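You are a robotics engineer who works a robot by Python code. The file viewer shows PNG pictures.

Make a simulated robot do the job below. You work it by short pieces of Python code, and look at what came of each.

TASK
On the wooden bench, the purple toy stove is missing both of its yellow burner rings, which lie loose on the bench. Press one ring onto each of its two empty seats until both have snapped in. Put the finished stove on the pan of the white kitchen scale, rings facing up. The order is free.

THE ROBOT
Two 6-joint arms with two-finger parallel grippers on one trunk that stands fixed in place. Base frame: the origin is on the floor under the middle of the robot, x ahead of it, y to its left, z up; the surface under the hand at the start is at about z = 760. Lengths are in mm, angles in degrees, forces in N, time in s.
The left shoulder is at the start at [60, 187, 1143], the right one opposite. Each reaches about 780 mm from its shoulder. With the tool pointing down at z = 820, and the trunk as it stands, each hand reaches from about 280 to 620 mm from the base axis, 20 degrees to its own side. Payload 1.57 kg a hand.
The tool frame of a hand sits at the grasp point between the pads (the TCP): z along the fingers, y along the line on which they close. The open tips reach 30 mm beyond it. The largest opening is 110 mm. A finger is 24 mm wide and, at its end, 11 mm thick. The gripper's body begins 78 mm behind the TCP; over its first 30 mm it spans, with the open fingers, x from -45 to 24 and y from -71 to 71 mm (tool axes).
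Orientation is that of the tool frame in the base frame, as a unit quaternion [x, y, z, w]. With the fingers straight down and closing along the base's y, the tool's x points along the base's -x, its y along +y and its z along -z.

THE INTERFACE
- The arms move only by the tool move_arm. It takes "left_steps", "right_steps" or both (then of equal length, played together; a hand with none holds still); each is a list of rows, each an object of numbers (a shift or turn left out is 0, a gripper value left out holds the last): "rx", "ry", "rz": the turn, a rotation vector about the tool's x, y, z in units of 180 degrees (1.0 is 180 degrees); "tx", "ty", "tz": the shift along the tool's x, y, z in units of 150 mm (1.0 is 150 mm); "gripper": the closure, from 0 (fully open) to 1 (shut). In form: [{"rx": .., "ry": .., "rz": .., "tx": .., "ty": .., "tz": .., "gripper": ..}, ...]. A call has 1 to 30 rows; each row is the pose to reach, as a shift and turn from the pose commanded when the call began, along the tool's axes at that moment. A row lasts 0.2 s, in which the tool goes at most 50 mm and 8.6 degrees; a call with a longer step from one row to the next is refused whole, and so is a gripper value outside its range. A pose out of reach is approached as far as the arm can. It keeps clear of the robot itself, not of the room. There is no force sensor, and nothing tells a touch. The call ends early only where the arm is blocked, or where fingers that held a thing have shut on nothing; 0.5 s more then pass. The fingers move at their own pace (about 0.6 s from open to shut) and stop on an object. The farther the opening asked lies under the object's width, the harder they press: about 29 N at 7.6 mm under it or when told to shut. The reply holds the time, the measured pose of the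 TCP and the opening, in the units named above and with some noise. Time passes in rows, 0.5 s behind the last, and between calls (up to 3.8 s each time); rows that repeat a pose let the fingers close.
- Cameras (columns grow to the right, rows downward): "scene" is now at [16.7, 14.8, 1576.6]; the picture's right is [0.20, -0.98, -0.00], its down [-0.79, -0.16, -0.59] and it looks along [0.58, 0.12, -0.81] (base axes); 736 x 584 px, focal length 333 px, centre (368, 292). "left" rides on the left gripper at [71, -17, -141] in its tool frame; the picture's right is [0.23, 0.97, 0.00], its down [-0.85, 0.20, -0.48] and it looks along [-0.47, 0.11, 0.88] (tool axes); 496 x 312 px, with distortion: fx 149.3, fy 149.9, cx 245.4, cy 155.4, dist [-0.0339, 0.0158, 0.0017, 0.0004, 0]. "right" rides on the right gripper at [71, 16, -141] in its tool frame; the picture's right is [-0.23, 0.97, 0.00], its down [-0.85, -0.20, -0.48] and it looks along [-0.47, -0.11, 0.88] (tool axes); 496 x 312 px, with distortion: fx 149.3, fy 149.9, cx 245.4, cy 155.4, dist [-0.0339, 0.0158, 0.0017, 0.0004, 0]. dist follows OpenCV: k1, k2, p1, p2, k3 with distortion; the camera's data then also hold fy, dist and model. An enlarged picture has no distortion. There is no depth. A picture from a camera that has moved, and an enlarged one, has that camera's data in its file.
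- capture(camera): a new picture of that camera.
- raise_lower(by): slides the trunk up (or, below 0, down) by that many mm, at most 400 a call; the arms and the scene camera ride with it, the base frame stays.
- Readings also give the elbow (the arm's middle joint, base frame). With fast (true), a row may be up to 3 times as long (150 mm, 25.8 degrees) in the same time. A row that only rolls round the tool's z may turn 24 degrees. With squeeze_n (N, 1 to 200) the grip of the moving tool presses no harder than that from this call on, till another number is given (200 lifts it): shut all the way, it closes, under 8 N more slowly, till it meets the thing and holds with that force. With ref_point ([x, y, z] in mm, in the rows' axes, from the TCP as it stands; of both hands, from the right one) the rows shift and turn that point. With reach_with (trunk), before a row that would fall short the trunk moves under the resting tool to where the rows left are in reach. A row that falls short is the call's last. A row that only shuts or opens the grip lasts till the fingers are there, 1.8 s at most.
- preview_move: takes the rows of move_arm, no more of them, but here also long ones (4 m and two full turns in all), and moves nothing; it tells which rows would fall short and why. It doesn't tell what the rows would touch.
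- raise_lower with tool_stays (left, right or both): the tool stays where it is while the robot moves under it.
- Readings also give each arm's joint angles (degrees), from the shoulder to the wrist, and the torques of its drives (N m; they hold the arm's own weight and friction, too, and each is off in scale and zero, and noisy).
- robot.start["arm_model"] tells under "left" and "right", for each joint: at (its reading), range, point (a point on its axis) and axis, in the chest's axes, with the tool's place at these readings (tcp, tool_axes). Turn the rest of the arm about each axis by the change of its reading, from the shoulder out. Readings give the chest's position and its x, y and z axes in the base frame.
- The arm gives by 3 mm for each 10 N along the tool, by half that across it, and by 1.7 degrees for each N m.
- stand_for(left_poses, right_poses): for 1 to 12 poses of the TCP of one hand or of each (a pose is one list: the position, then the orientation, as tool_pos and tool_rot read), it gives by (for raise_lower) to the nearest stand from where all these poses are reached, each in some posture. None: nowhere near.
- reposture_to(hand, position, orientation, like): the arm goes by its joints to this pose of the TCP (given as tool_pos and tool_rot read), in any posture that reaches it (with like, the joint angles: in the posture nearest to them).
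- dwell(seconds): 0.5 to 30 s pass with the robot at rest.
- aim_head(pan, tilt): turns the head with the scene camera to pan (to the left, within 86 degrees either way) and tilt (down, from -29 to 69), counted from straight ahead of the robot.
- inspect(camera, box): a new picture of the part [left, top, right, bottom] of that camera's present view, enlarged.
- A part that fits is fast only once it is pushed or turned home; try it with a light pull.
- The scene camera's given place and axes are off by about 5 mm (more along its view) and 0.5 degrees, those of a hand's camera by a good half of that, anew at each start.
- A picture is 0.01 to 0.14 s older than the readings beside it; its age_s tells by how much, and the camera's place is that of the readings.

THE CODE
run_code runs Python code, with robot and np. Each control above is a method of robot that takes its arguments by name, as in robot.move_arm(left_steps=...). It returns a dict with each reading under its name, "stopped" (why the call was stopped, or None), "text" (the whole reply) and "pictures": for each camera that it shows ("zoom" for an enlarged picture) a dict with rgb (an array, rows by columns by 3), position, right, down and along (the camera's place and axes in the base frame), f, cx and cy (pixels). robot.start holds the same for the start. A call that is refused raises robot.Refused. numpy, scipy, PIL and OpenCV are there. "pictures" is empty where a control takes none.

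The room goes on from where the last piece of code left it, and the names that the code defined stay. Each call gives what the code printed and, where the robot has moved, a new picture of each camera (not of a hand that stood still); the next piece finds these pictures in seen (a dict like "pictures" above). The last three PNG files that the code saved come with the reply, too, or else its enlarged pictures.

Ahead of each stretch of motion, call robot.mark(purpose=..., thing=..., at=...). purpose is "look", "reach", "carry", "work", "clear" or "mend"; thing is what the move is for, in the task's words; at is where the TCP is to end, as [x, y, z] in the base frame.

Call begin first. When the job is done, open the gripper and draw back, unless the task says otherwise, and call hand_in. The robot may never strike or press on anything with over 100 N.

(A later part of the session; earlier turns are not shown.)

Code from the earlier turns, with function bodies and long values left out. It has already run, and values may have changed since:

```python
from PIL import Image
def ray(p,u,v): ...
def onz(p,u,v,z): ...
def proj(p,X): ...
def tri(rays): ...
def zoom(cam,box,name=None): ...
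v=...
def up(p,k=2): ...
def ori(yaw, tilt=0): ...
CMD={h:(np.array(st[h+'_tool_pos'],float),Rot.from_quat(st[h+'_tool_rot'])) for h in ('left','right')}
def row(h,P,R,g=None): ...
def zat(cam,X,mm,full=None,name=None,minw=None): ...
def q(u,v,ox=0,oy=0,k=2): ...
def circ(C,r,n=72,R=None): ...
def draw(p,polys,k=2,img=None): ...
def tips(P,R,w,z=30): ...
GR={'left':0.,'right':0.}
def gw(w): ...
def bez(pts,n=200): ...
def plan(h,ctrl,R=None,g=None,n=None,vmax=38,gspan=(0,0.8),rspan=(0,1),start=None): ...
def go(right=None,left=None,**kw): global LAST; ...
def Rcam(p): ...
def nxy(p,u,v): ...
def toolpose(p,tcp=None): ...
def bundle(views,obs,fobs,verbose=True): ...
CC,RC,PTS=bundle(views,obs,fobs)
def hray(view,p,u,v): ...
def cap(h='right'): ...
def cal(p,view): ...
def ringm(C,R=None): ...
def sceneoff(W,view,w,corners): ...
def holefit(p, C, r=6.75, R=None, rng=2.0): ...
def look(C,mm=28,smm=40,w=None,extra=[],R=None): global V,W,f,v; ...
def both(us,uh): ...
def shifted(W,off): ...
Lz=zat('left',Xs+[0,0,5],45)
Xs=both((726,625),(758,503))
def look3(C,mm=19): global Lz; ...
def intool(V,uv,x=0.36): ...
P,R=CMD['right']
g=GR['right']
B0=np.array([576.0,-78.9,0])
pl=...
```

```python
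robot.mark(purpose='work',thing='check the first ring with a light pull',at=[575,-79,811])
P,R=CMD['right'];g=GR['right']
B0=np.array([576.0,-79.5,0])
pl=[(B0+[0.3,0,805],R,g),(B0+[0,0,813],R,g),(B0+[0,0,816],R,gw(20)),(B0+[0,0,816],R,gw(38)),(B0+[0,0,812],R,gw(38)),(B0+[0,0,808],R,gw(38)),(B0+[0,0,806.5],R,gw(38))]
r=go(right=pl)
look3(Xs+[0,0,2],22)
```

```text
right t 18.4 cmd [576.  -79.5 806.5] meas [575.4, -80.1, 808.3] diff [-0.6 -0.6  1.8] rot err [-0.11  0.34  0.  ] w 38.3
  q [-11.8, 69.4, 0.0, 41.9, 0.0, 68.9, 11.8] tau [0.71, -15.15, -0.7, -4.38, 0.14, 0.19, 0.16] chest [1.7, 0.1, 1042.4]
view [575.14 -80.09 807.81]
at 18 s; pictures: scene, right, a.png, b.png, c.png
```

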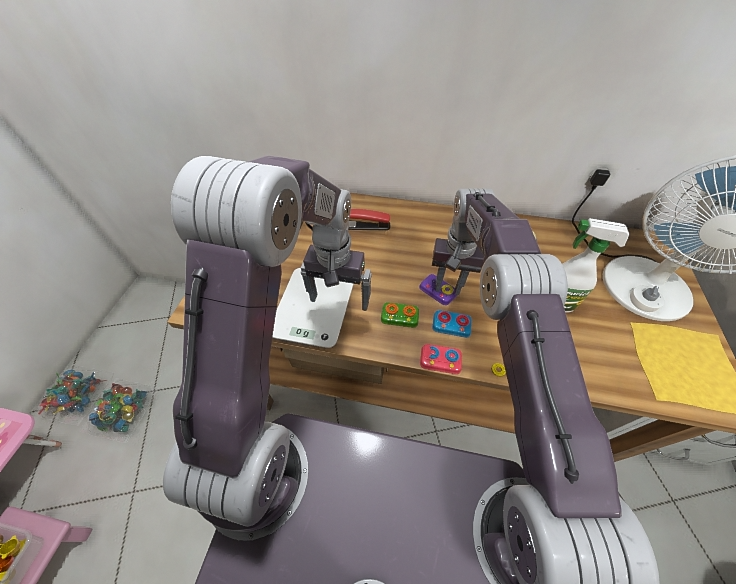

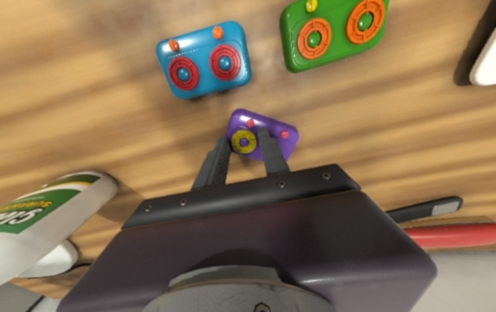

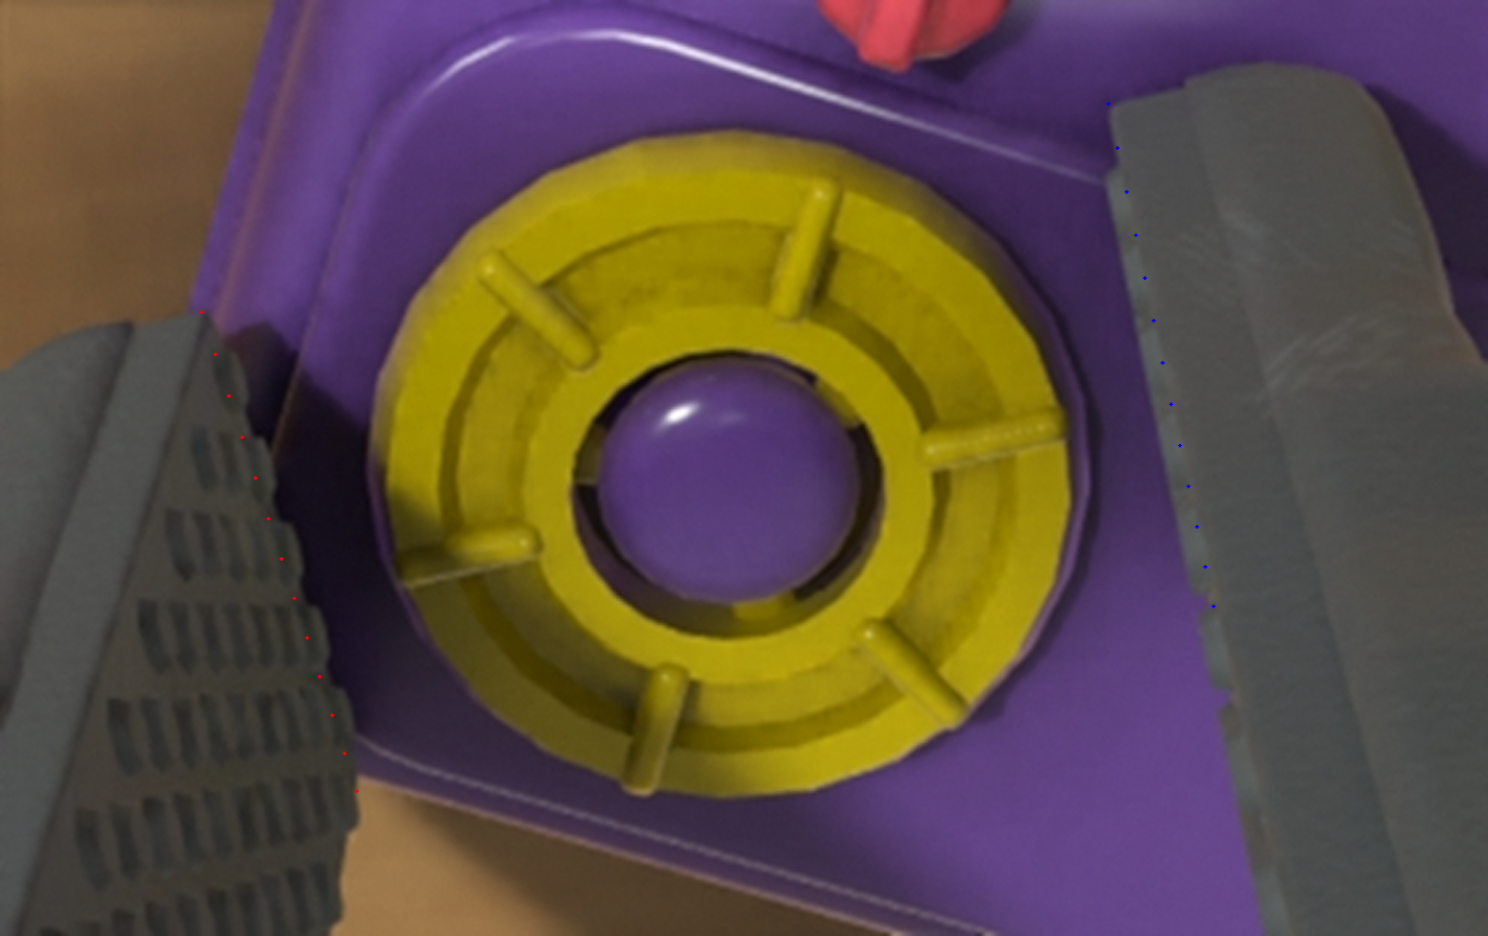

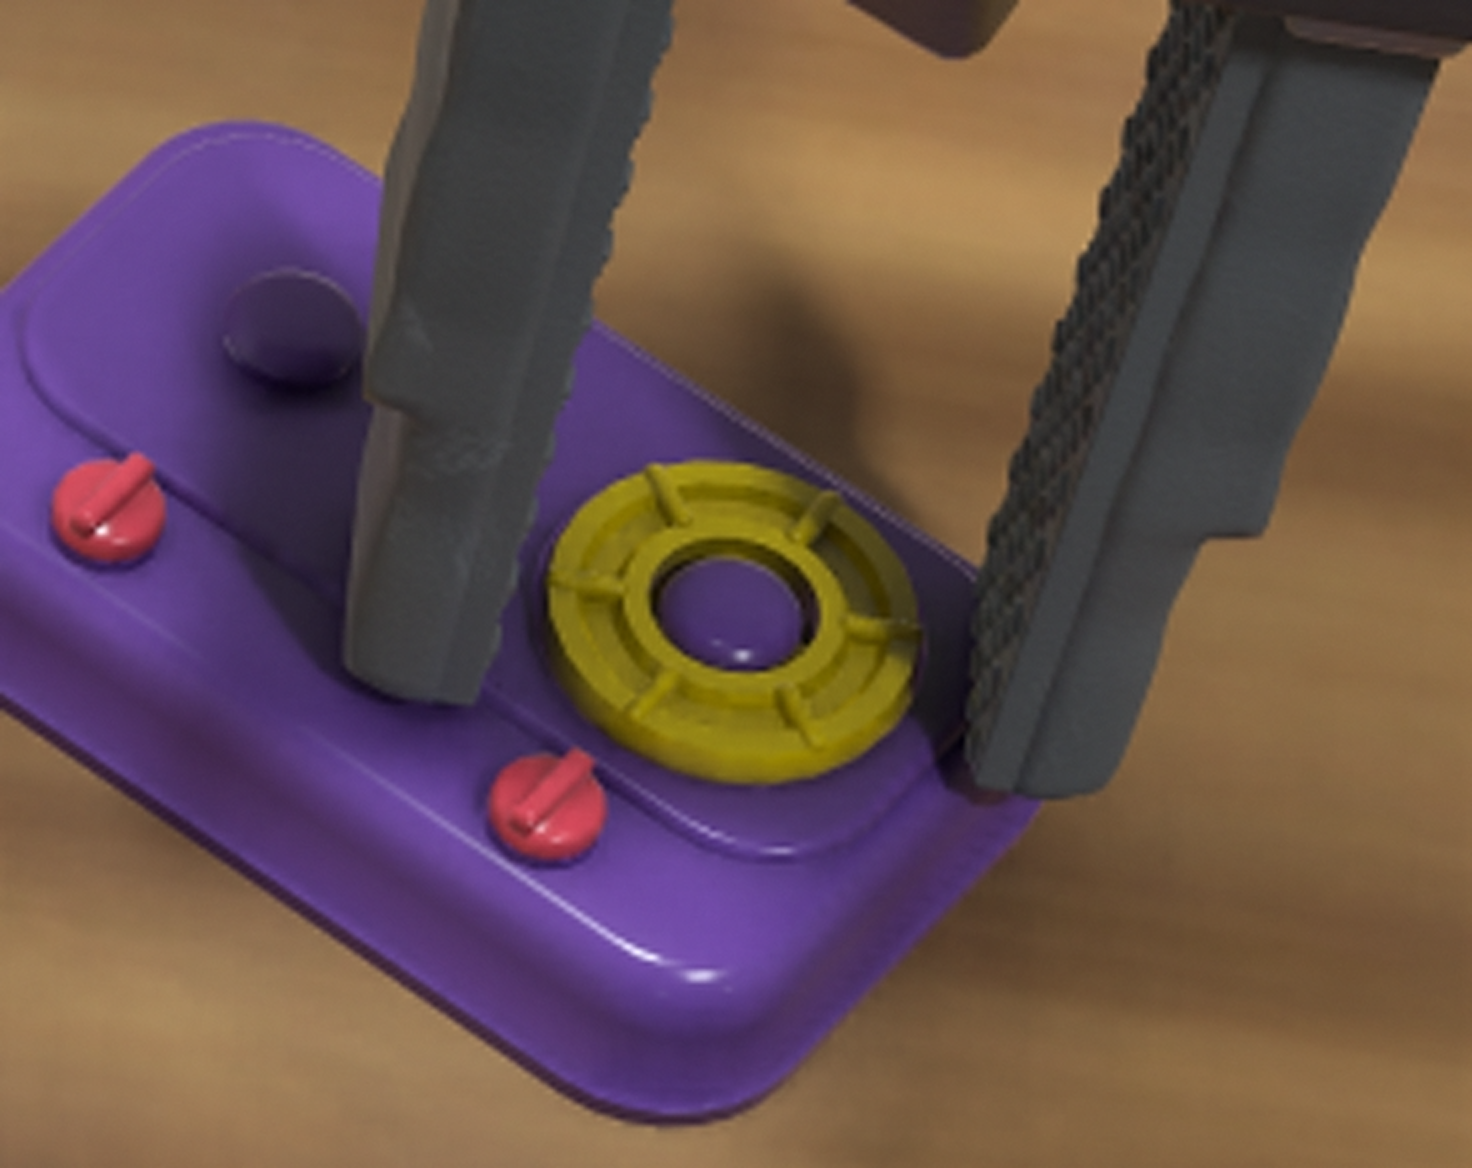

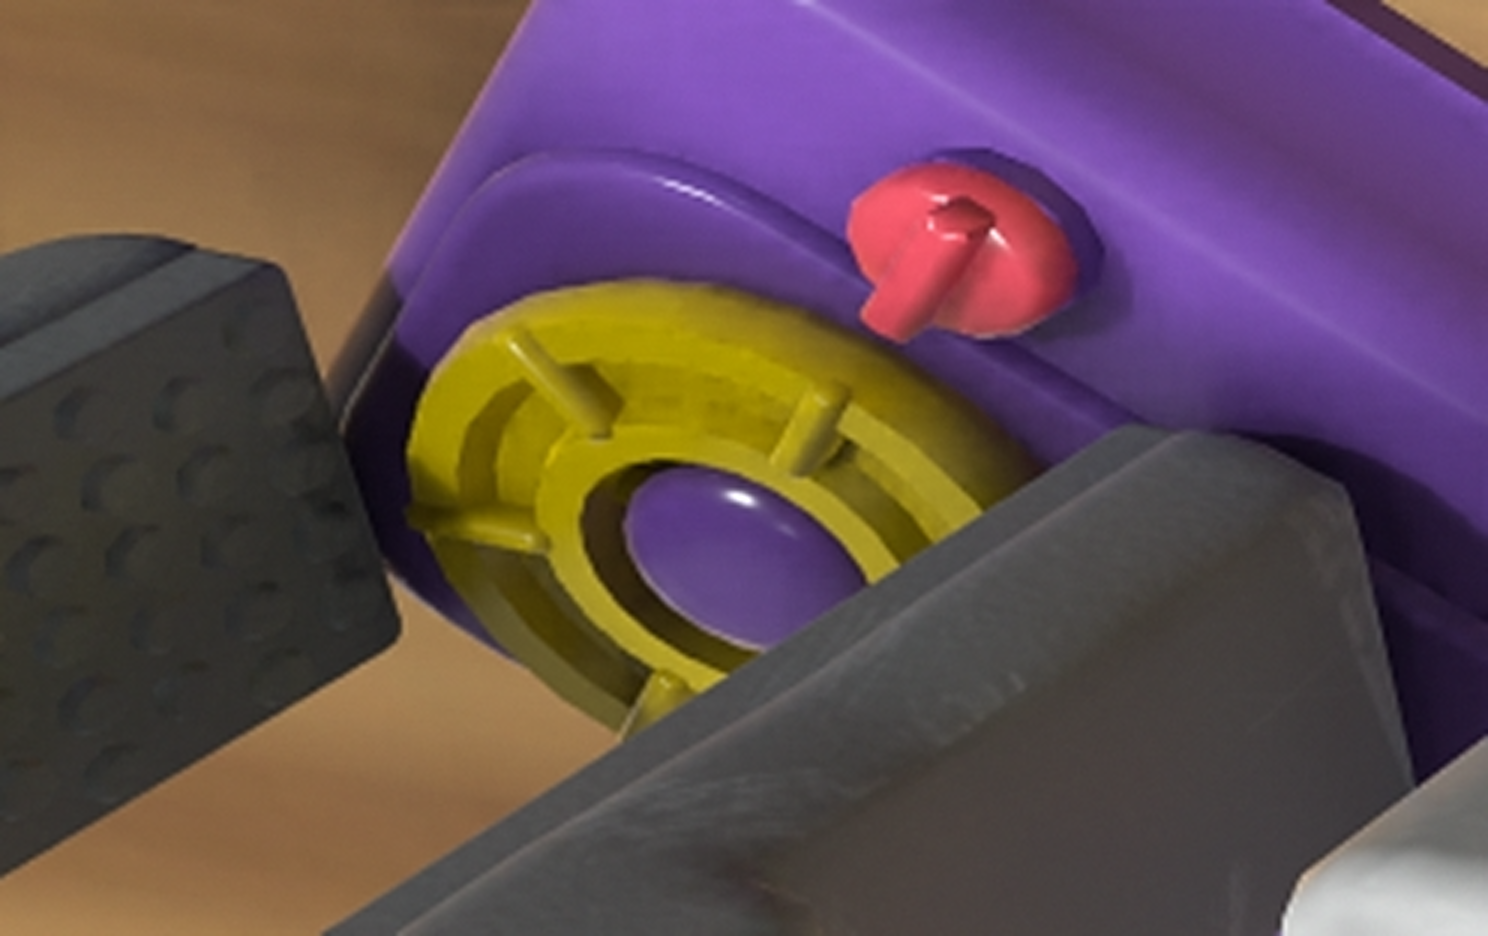

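```python
Wpre,Lpre,Vpre=W,Lz,V
P,R=CMD['right']
r=go(right=[(P,R,gw(25)),(P+[0,0,2],R,gw(25)),(P+[0,0,5],R,gw(25))])
look3(Xs+[0,0,2],22)
```

```text
right t 19.7 cmd [576.  -79.5 811.5] meas [574.7, -79.8, 812.0] diff [-1.3 -0.3  0.5] rot err [0.   0.11 0.11] w 30.2
  q [-11.8, 68.3, 0.0, 43.3, 0.0, 68.4, 11.9] tau [0.65, -14.66, -0.14, -4.61, 0.15, 0.19, 0.2] chest [1.7, 0.1, 1042.4]
view [574.   -80.62 812.02]
at 20 s; pictures: scene, right, a.png, b.png, c.png
```

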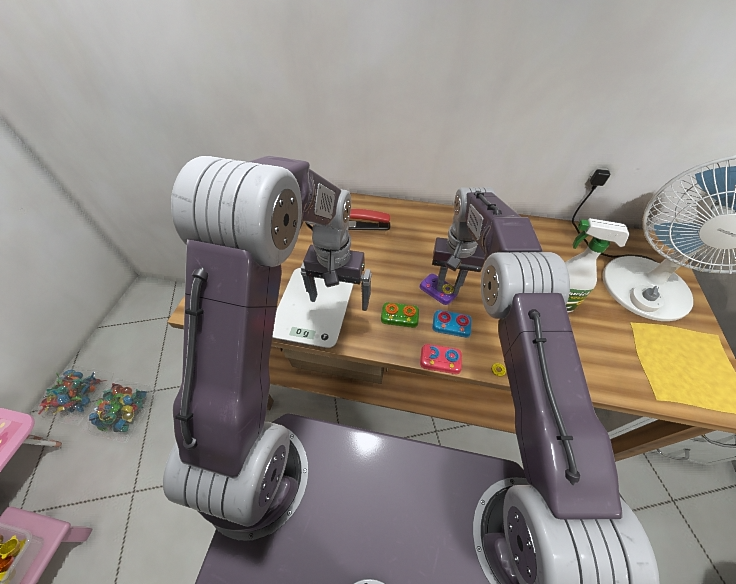

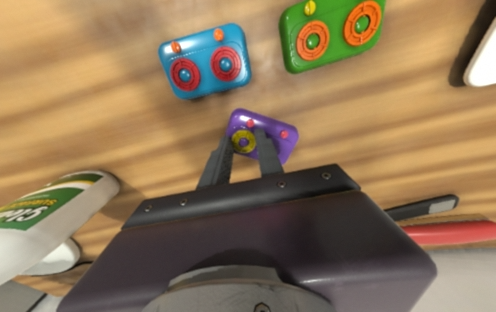

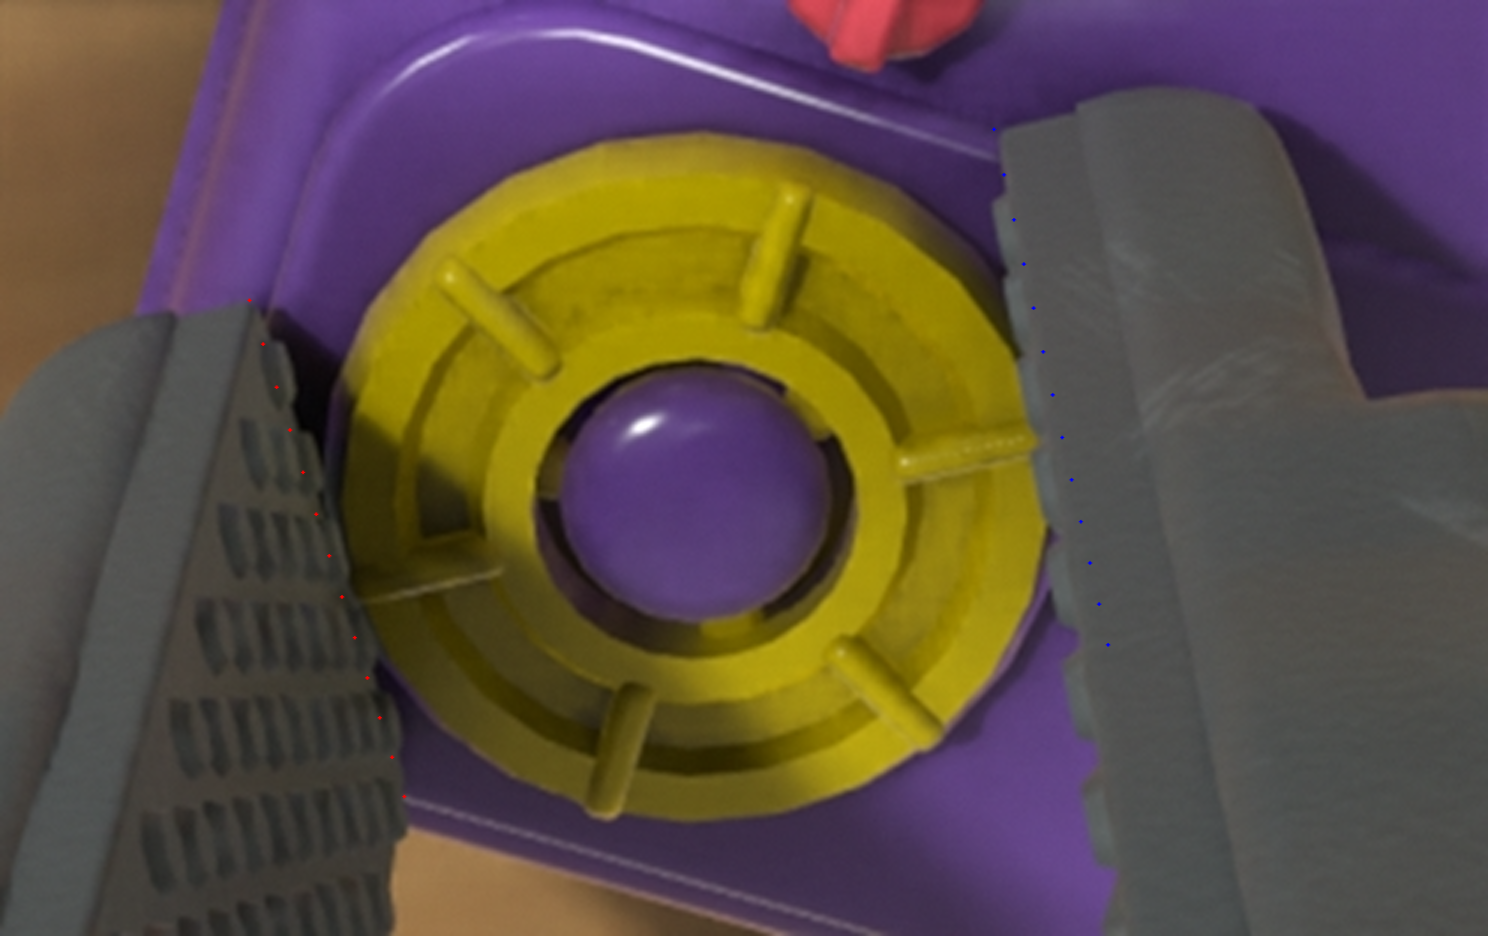

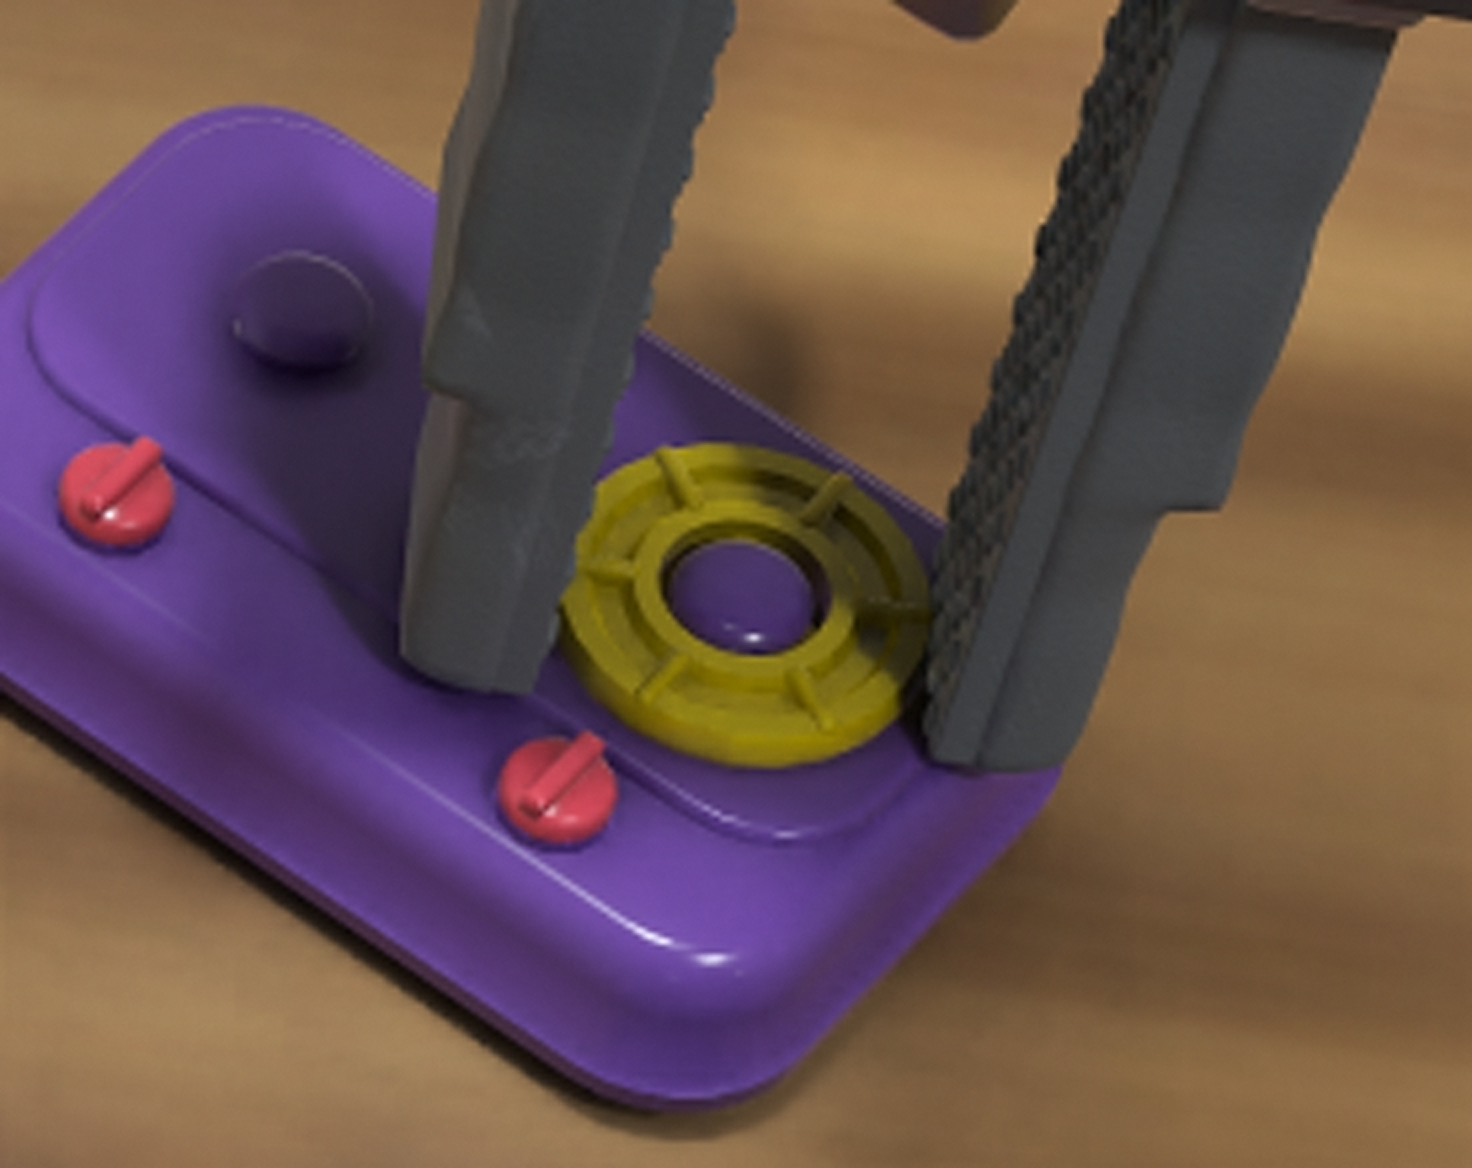

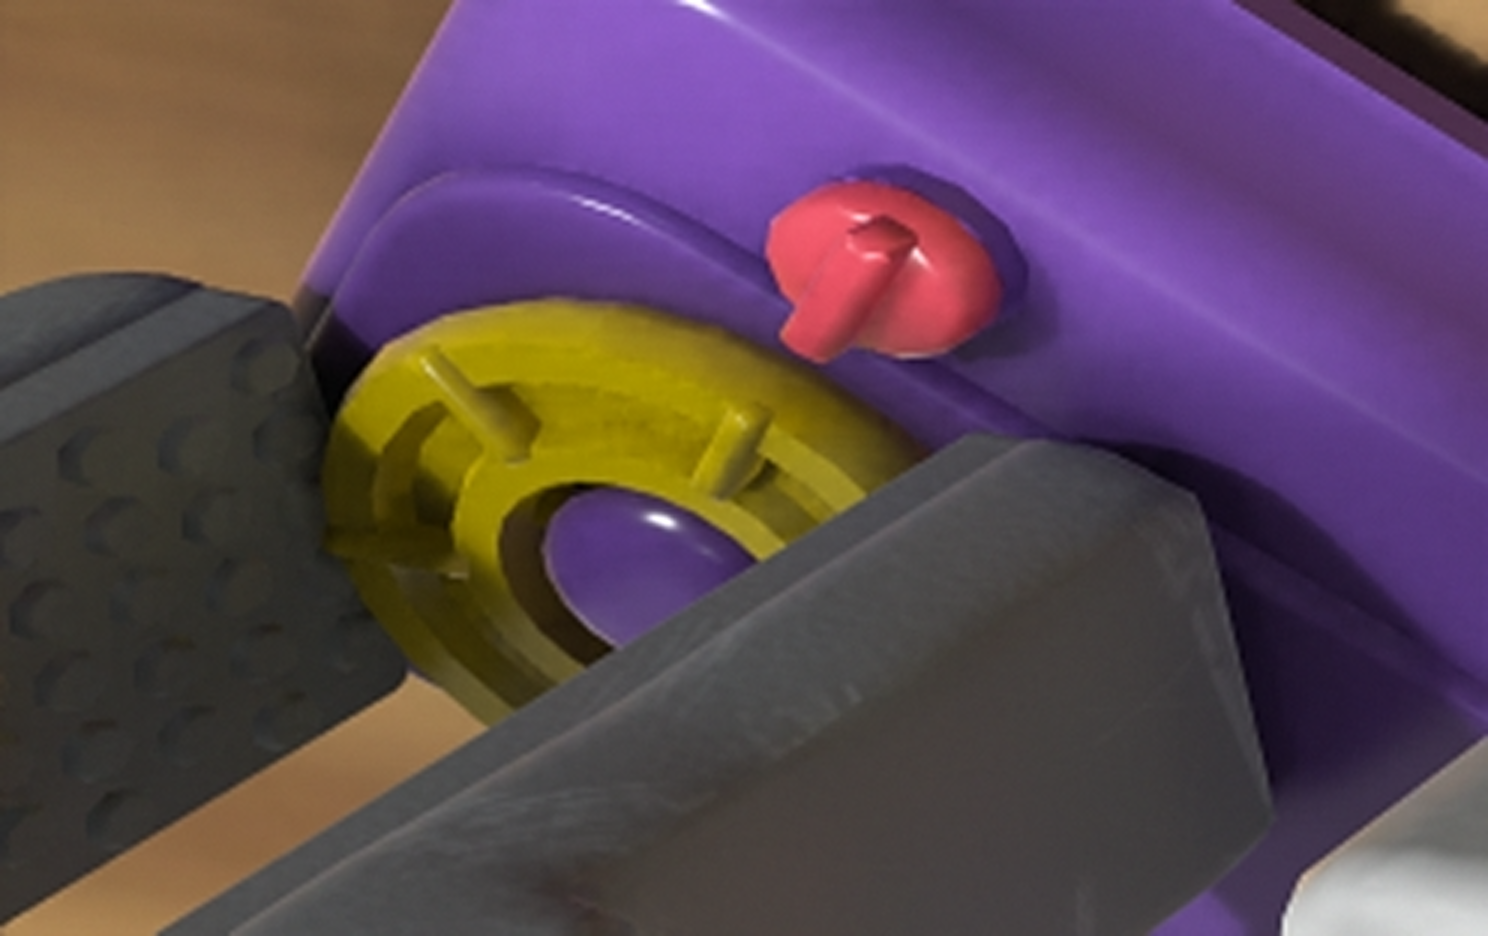

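```python
robot.mark(purpose='clear',thing='first yellow burner ring, snapped in',at=[575,-79,808])
P,R=CMD['right'];g=GR['right']
Pd=np.array([576,-79.5,806.0])
r=go(right=[(P-[0,0,3],R,g),(Pd,R,g),(Pd,R,gw(39))])
robot.mark(purpose='reach',thing='second yellow burner ring',at=[385.6,-209.6,792.5])
TILT=7.5
pl=plan('right',[[574,-80,880],[386,-209.5,890],[386.3,-209.5,799]],ori(0,TILT),gw(44),gspan=(0.3,0.7),rspan=(0.12,0.9),n=12)
print(robot.preview_move(right_steps=[row('right',*x) for x in pl])['text'])
r=go(right=pl)
RING2=np.array([383.3,-209.6,763.7])
look(RING2,28,45)
```

```text
right t 20.8 cmd [576.  -79.5 806. ] meas [574.6, -79.4, 807.3] diff [-1.4  0.1  1.3] rot err [0.   0.23 0.11] w 39.1
  q [-11.8, 69.2, 0.0, 42.5, 0.0, 68.4, 11.9] tau [0.92, -14.57, -0.36, -4.4, 0.14, 0.24, 0.16] chest [1.7, 0.1, 1042.4]
every row is in reach
right t 23.7 cmd [ 386.3 -209.5  799. ] meas [383.1, -210.4, 801.6] diff [-3.2 -0.9  2.6] rot err [-0.01  0.28  0.11] w 42.6
  q [4.5, 31.4, 0.0, 129.2, 3.0, 12.0, -7.5] tau [1.23, -8.41, -0.5, -2.3, 0.06, -0.08, 0.14] chest [3.0, -0.6, 1043.1]
view [ 383.49 -210.8   801.31]
at 24 s; pictures: scene, right, a.png, b.png
```

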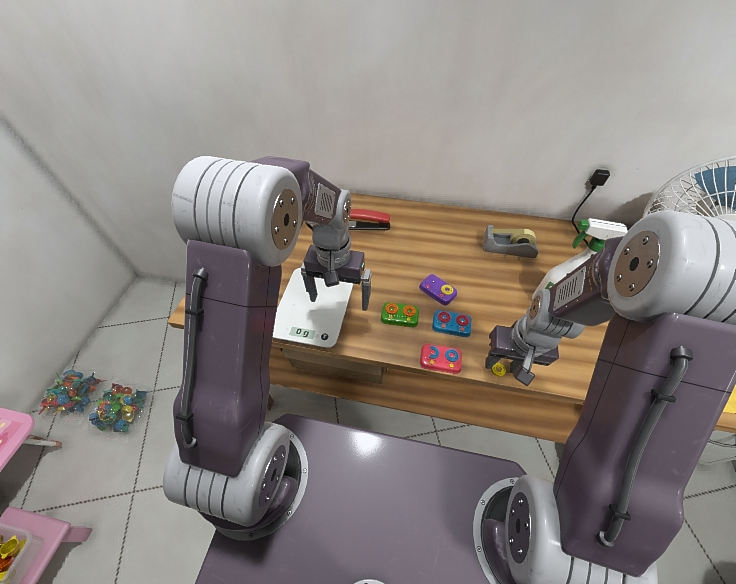

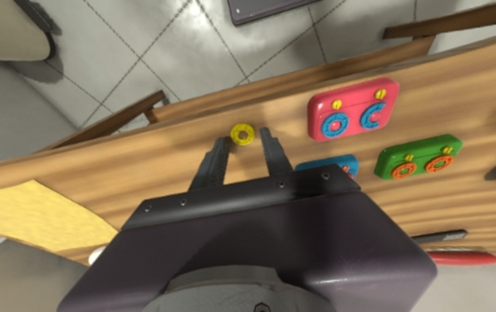

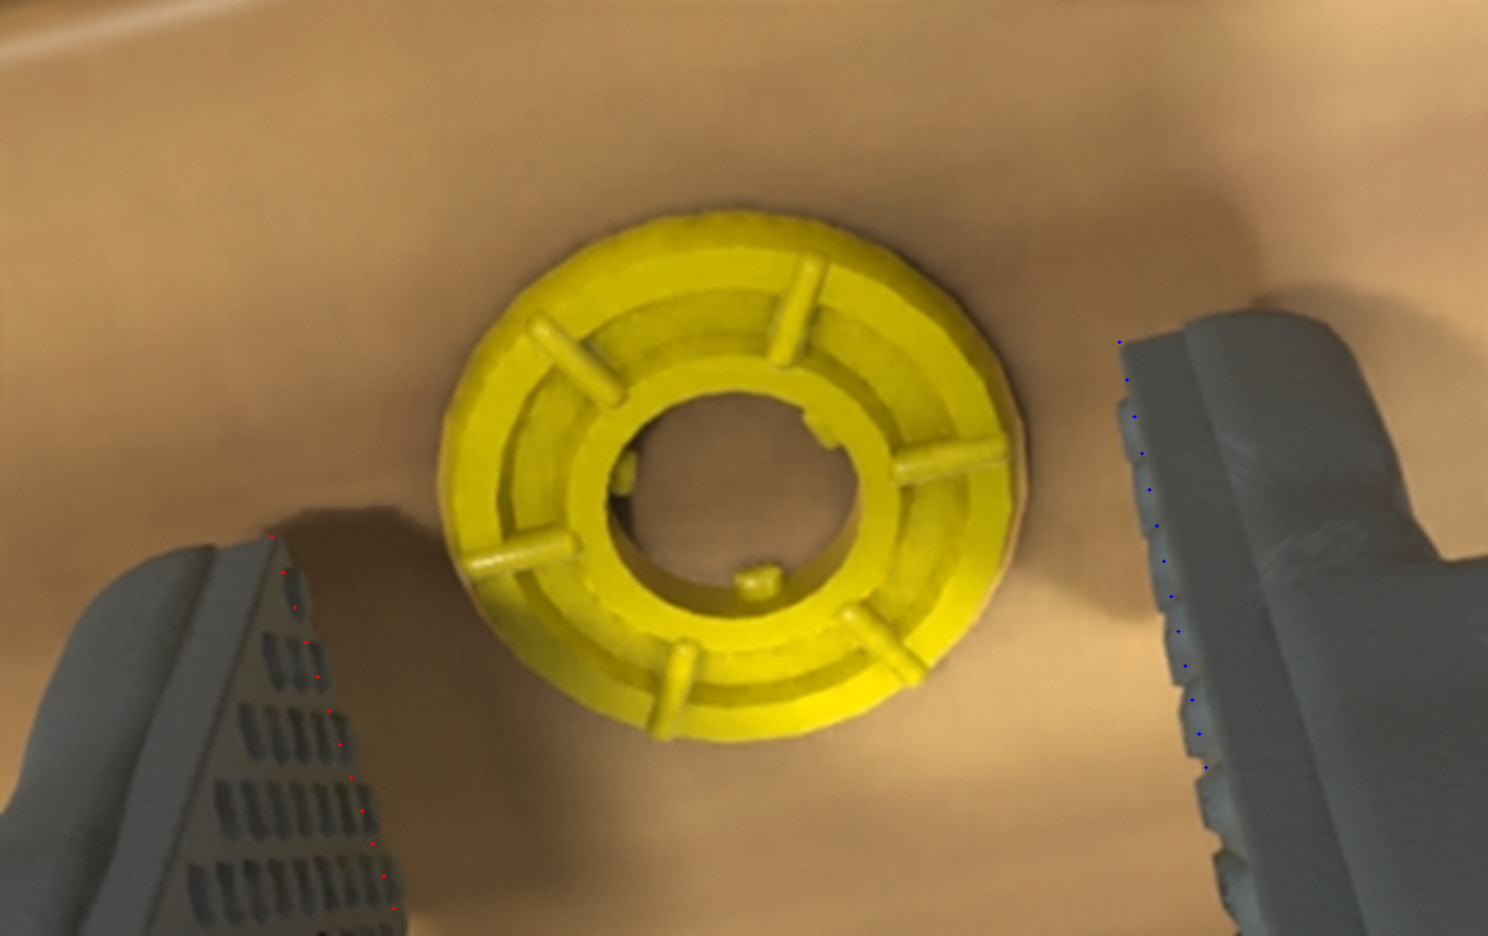

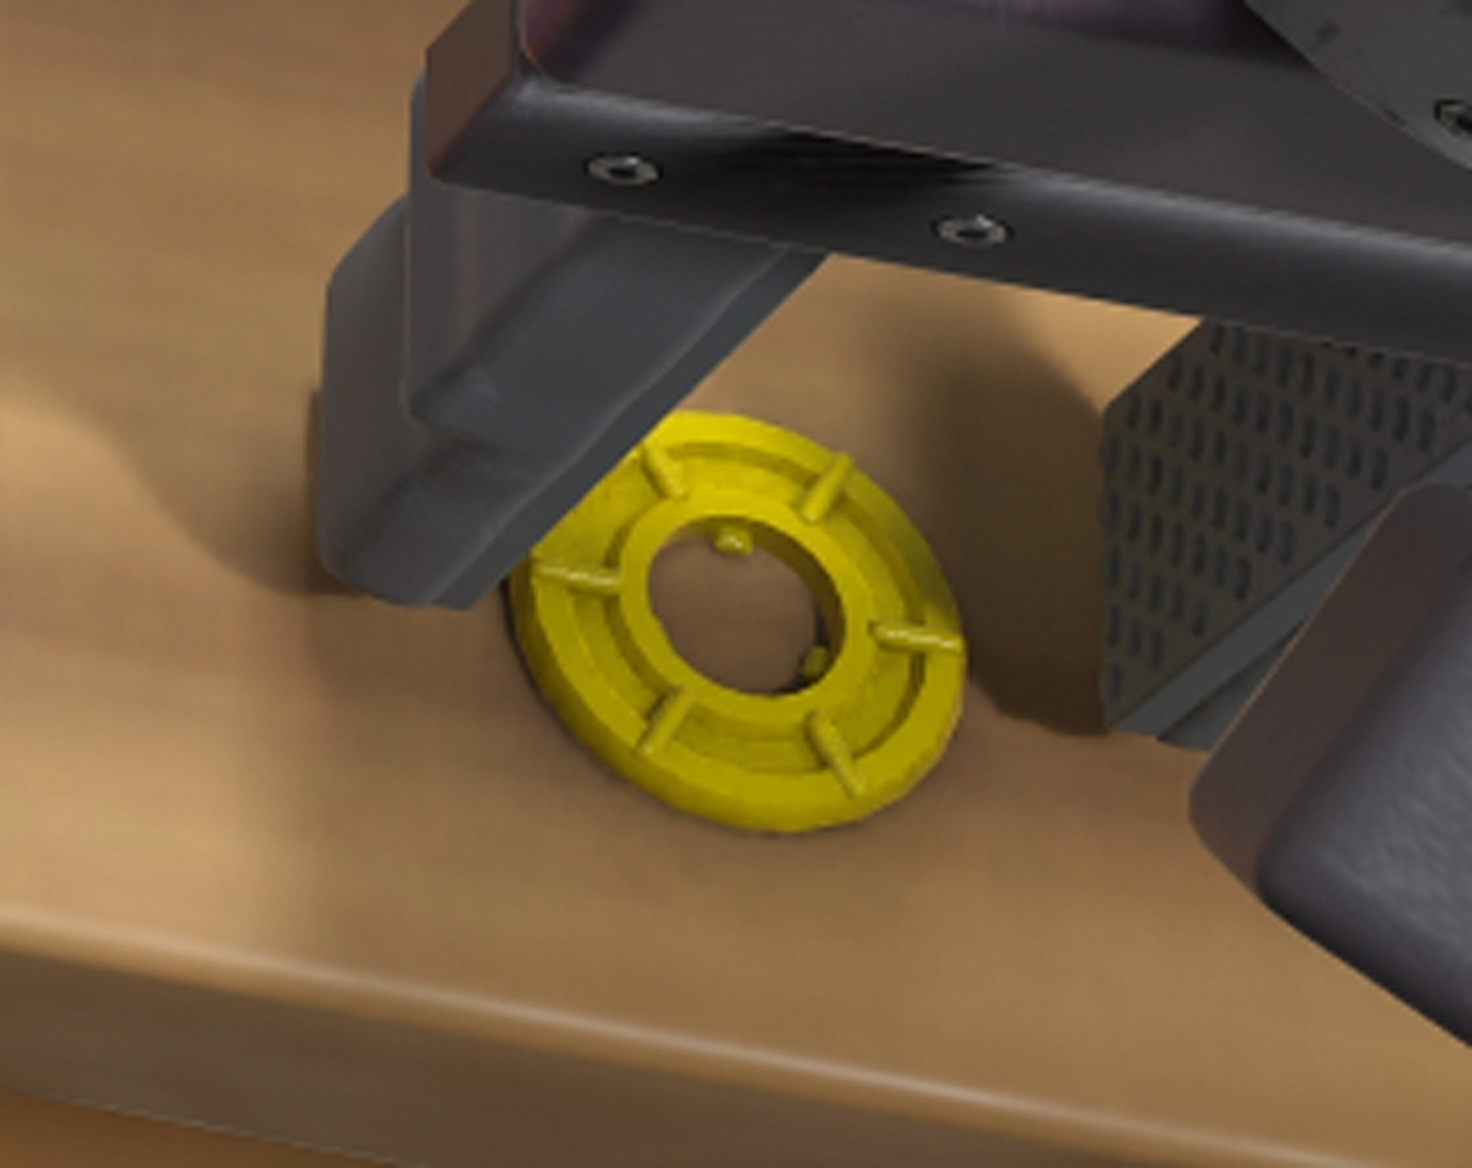

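```python
off=sceneoff(W,v,42.6,(((1,1),q(467,610)),((1,-1),q(1112,727)),((-1,-1),q(1106,405))))
X2=both((747,605),(734,504))
o,d=hray(v,V,*q(734,504,k=3));print('on z',o+d*(763.7-o[2])/d[2])
V7,v7,W7=V,v,W
Wst=zat('scene',[576,-60,772],50,name=None);Lst=zat('left',[578,-60,775],50)
Image.fromarray(up(Wst)).save('a.png');Image.fromarray(up(Lst,3)).save('b.png')
```

```text
offs [[22.5, 40.9], [27.0, 40.7], [24.0, 38.2]]
[ 383.21 -210.34  762.77] [0.15 0.15] in tool [ 5.18  0.51 38.19]
on z [ 382.72868506 -210.2383439   763.7       ]
at 24 s; pictures: a.png, b.png
```

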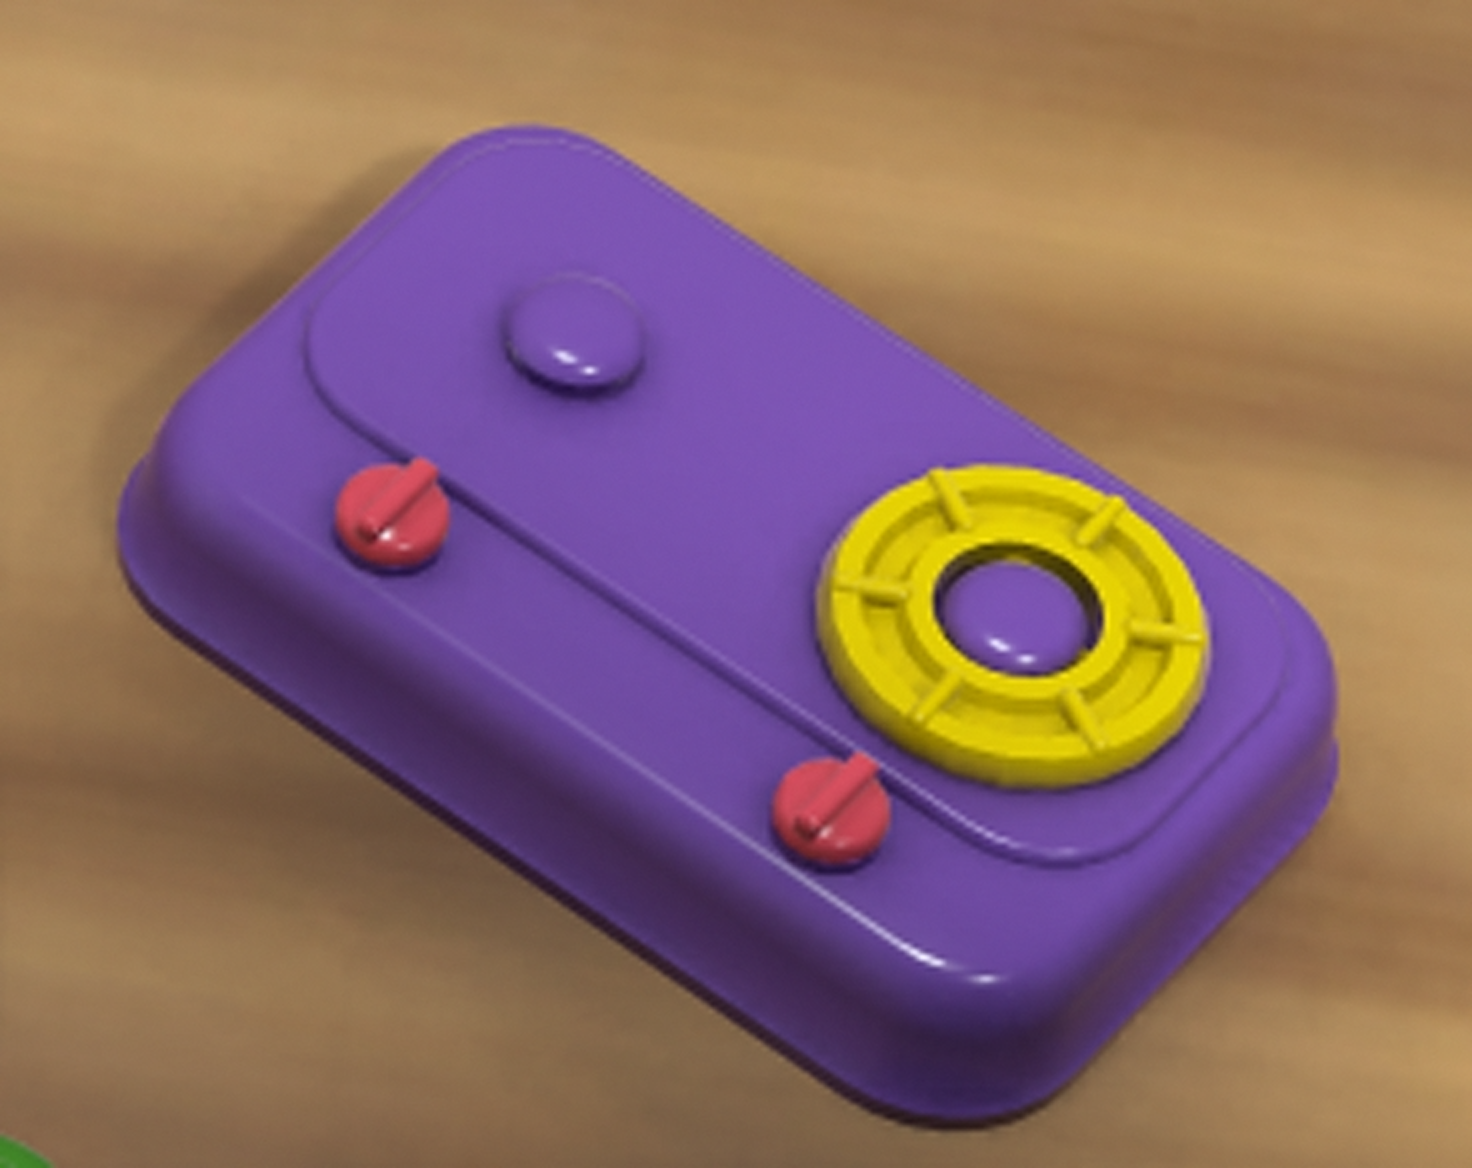

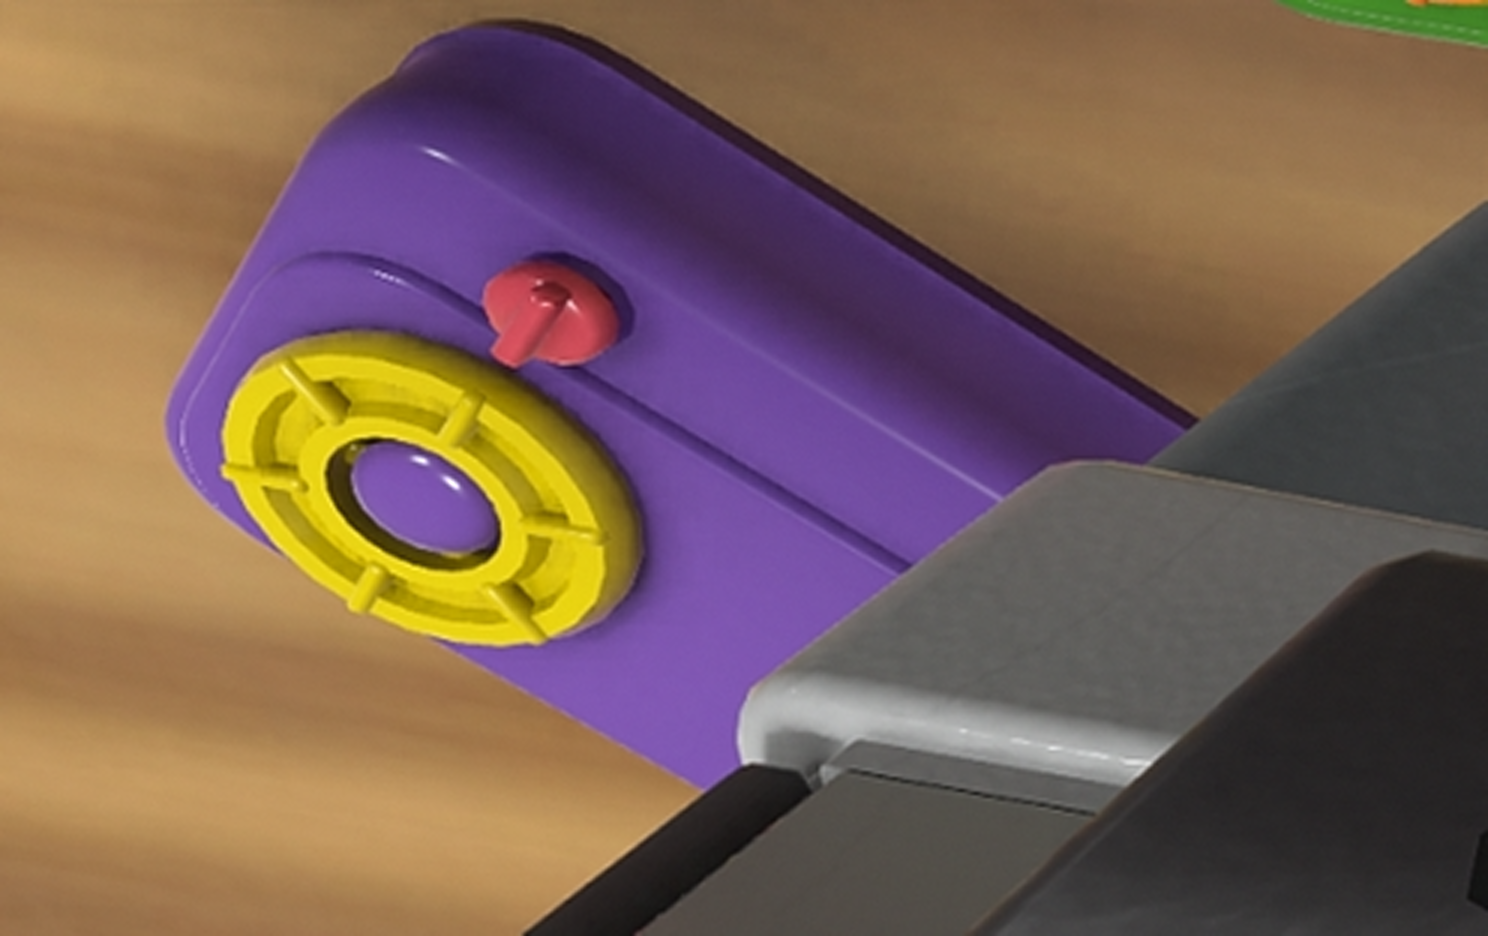

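```python
a=onz(Wst,*q(1017,616),779);b=onz(Wst,*q(576,331),779);print(a,b,b-a,np.degrees(np.arctan2((b-a)[1],(b-a)[0])))
DS=b-a
r=go(right=plan('right',[[386.6,-209.8,790.2]],g=gw(37),n=3,gspan=(0,1)))
look(RING2,24,45)
```

```text
[569.57793795 -82.21144058 779.        ] [592.09945508 -44.29427074 779.        ] [22.52151713 37.91716984  0.        ] 59.2911199022547
right t 25.0 cmd [ 386.6 -209.8  790.2] meas [384.4, -211.1, 792.4] diff [-2.2 -1.3  2.2] rot err [-0.01  0.28  0.11] w 36.3
  q [4.5, 33.4, 0.0, 128.9, 3.4, 10.4, -7.9] tau [1.1, -9.36, -0.88, -1.96, 0.21, 0.0, 0.17] chest [3.0, -0.6, 1043.0]
view [ 384.   -210.7   792.48]
at 25 s; pictures: scene, right, a.png, b.png
```

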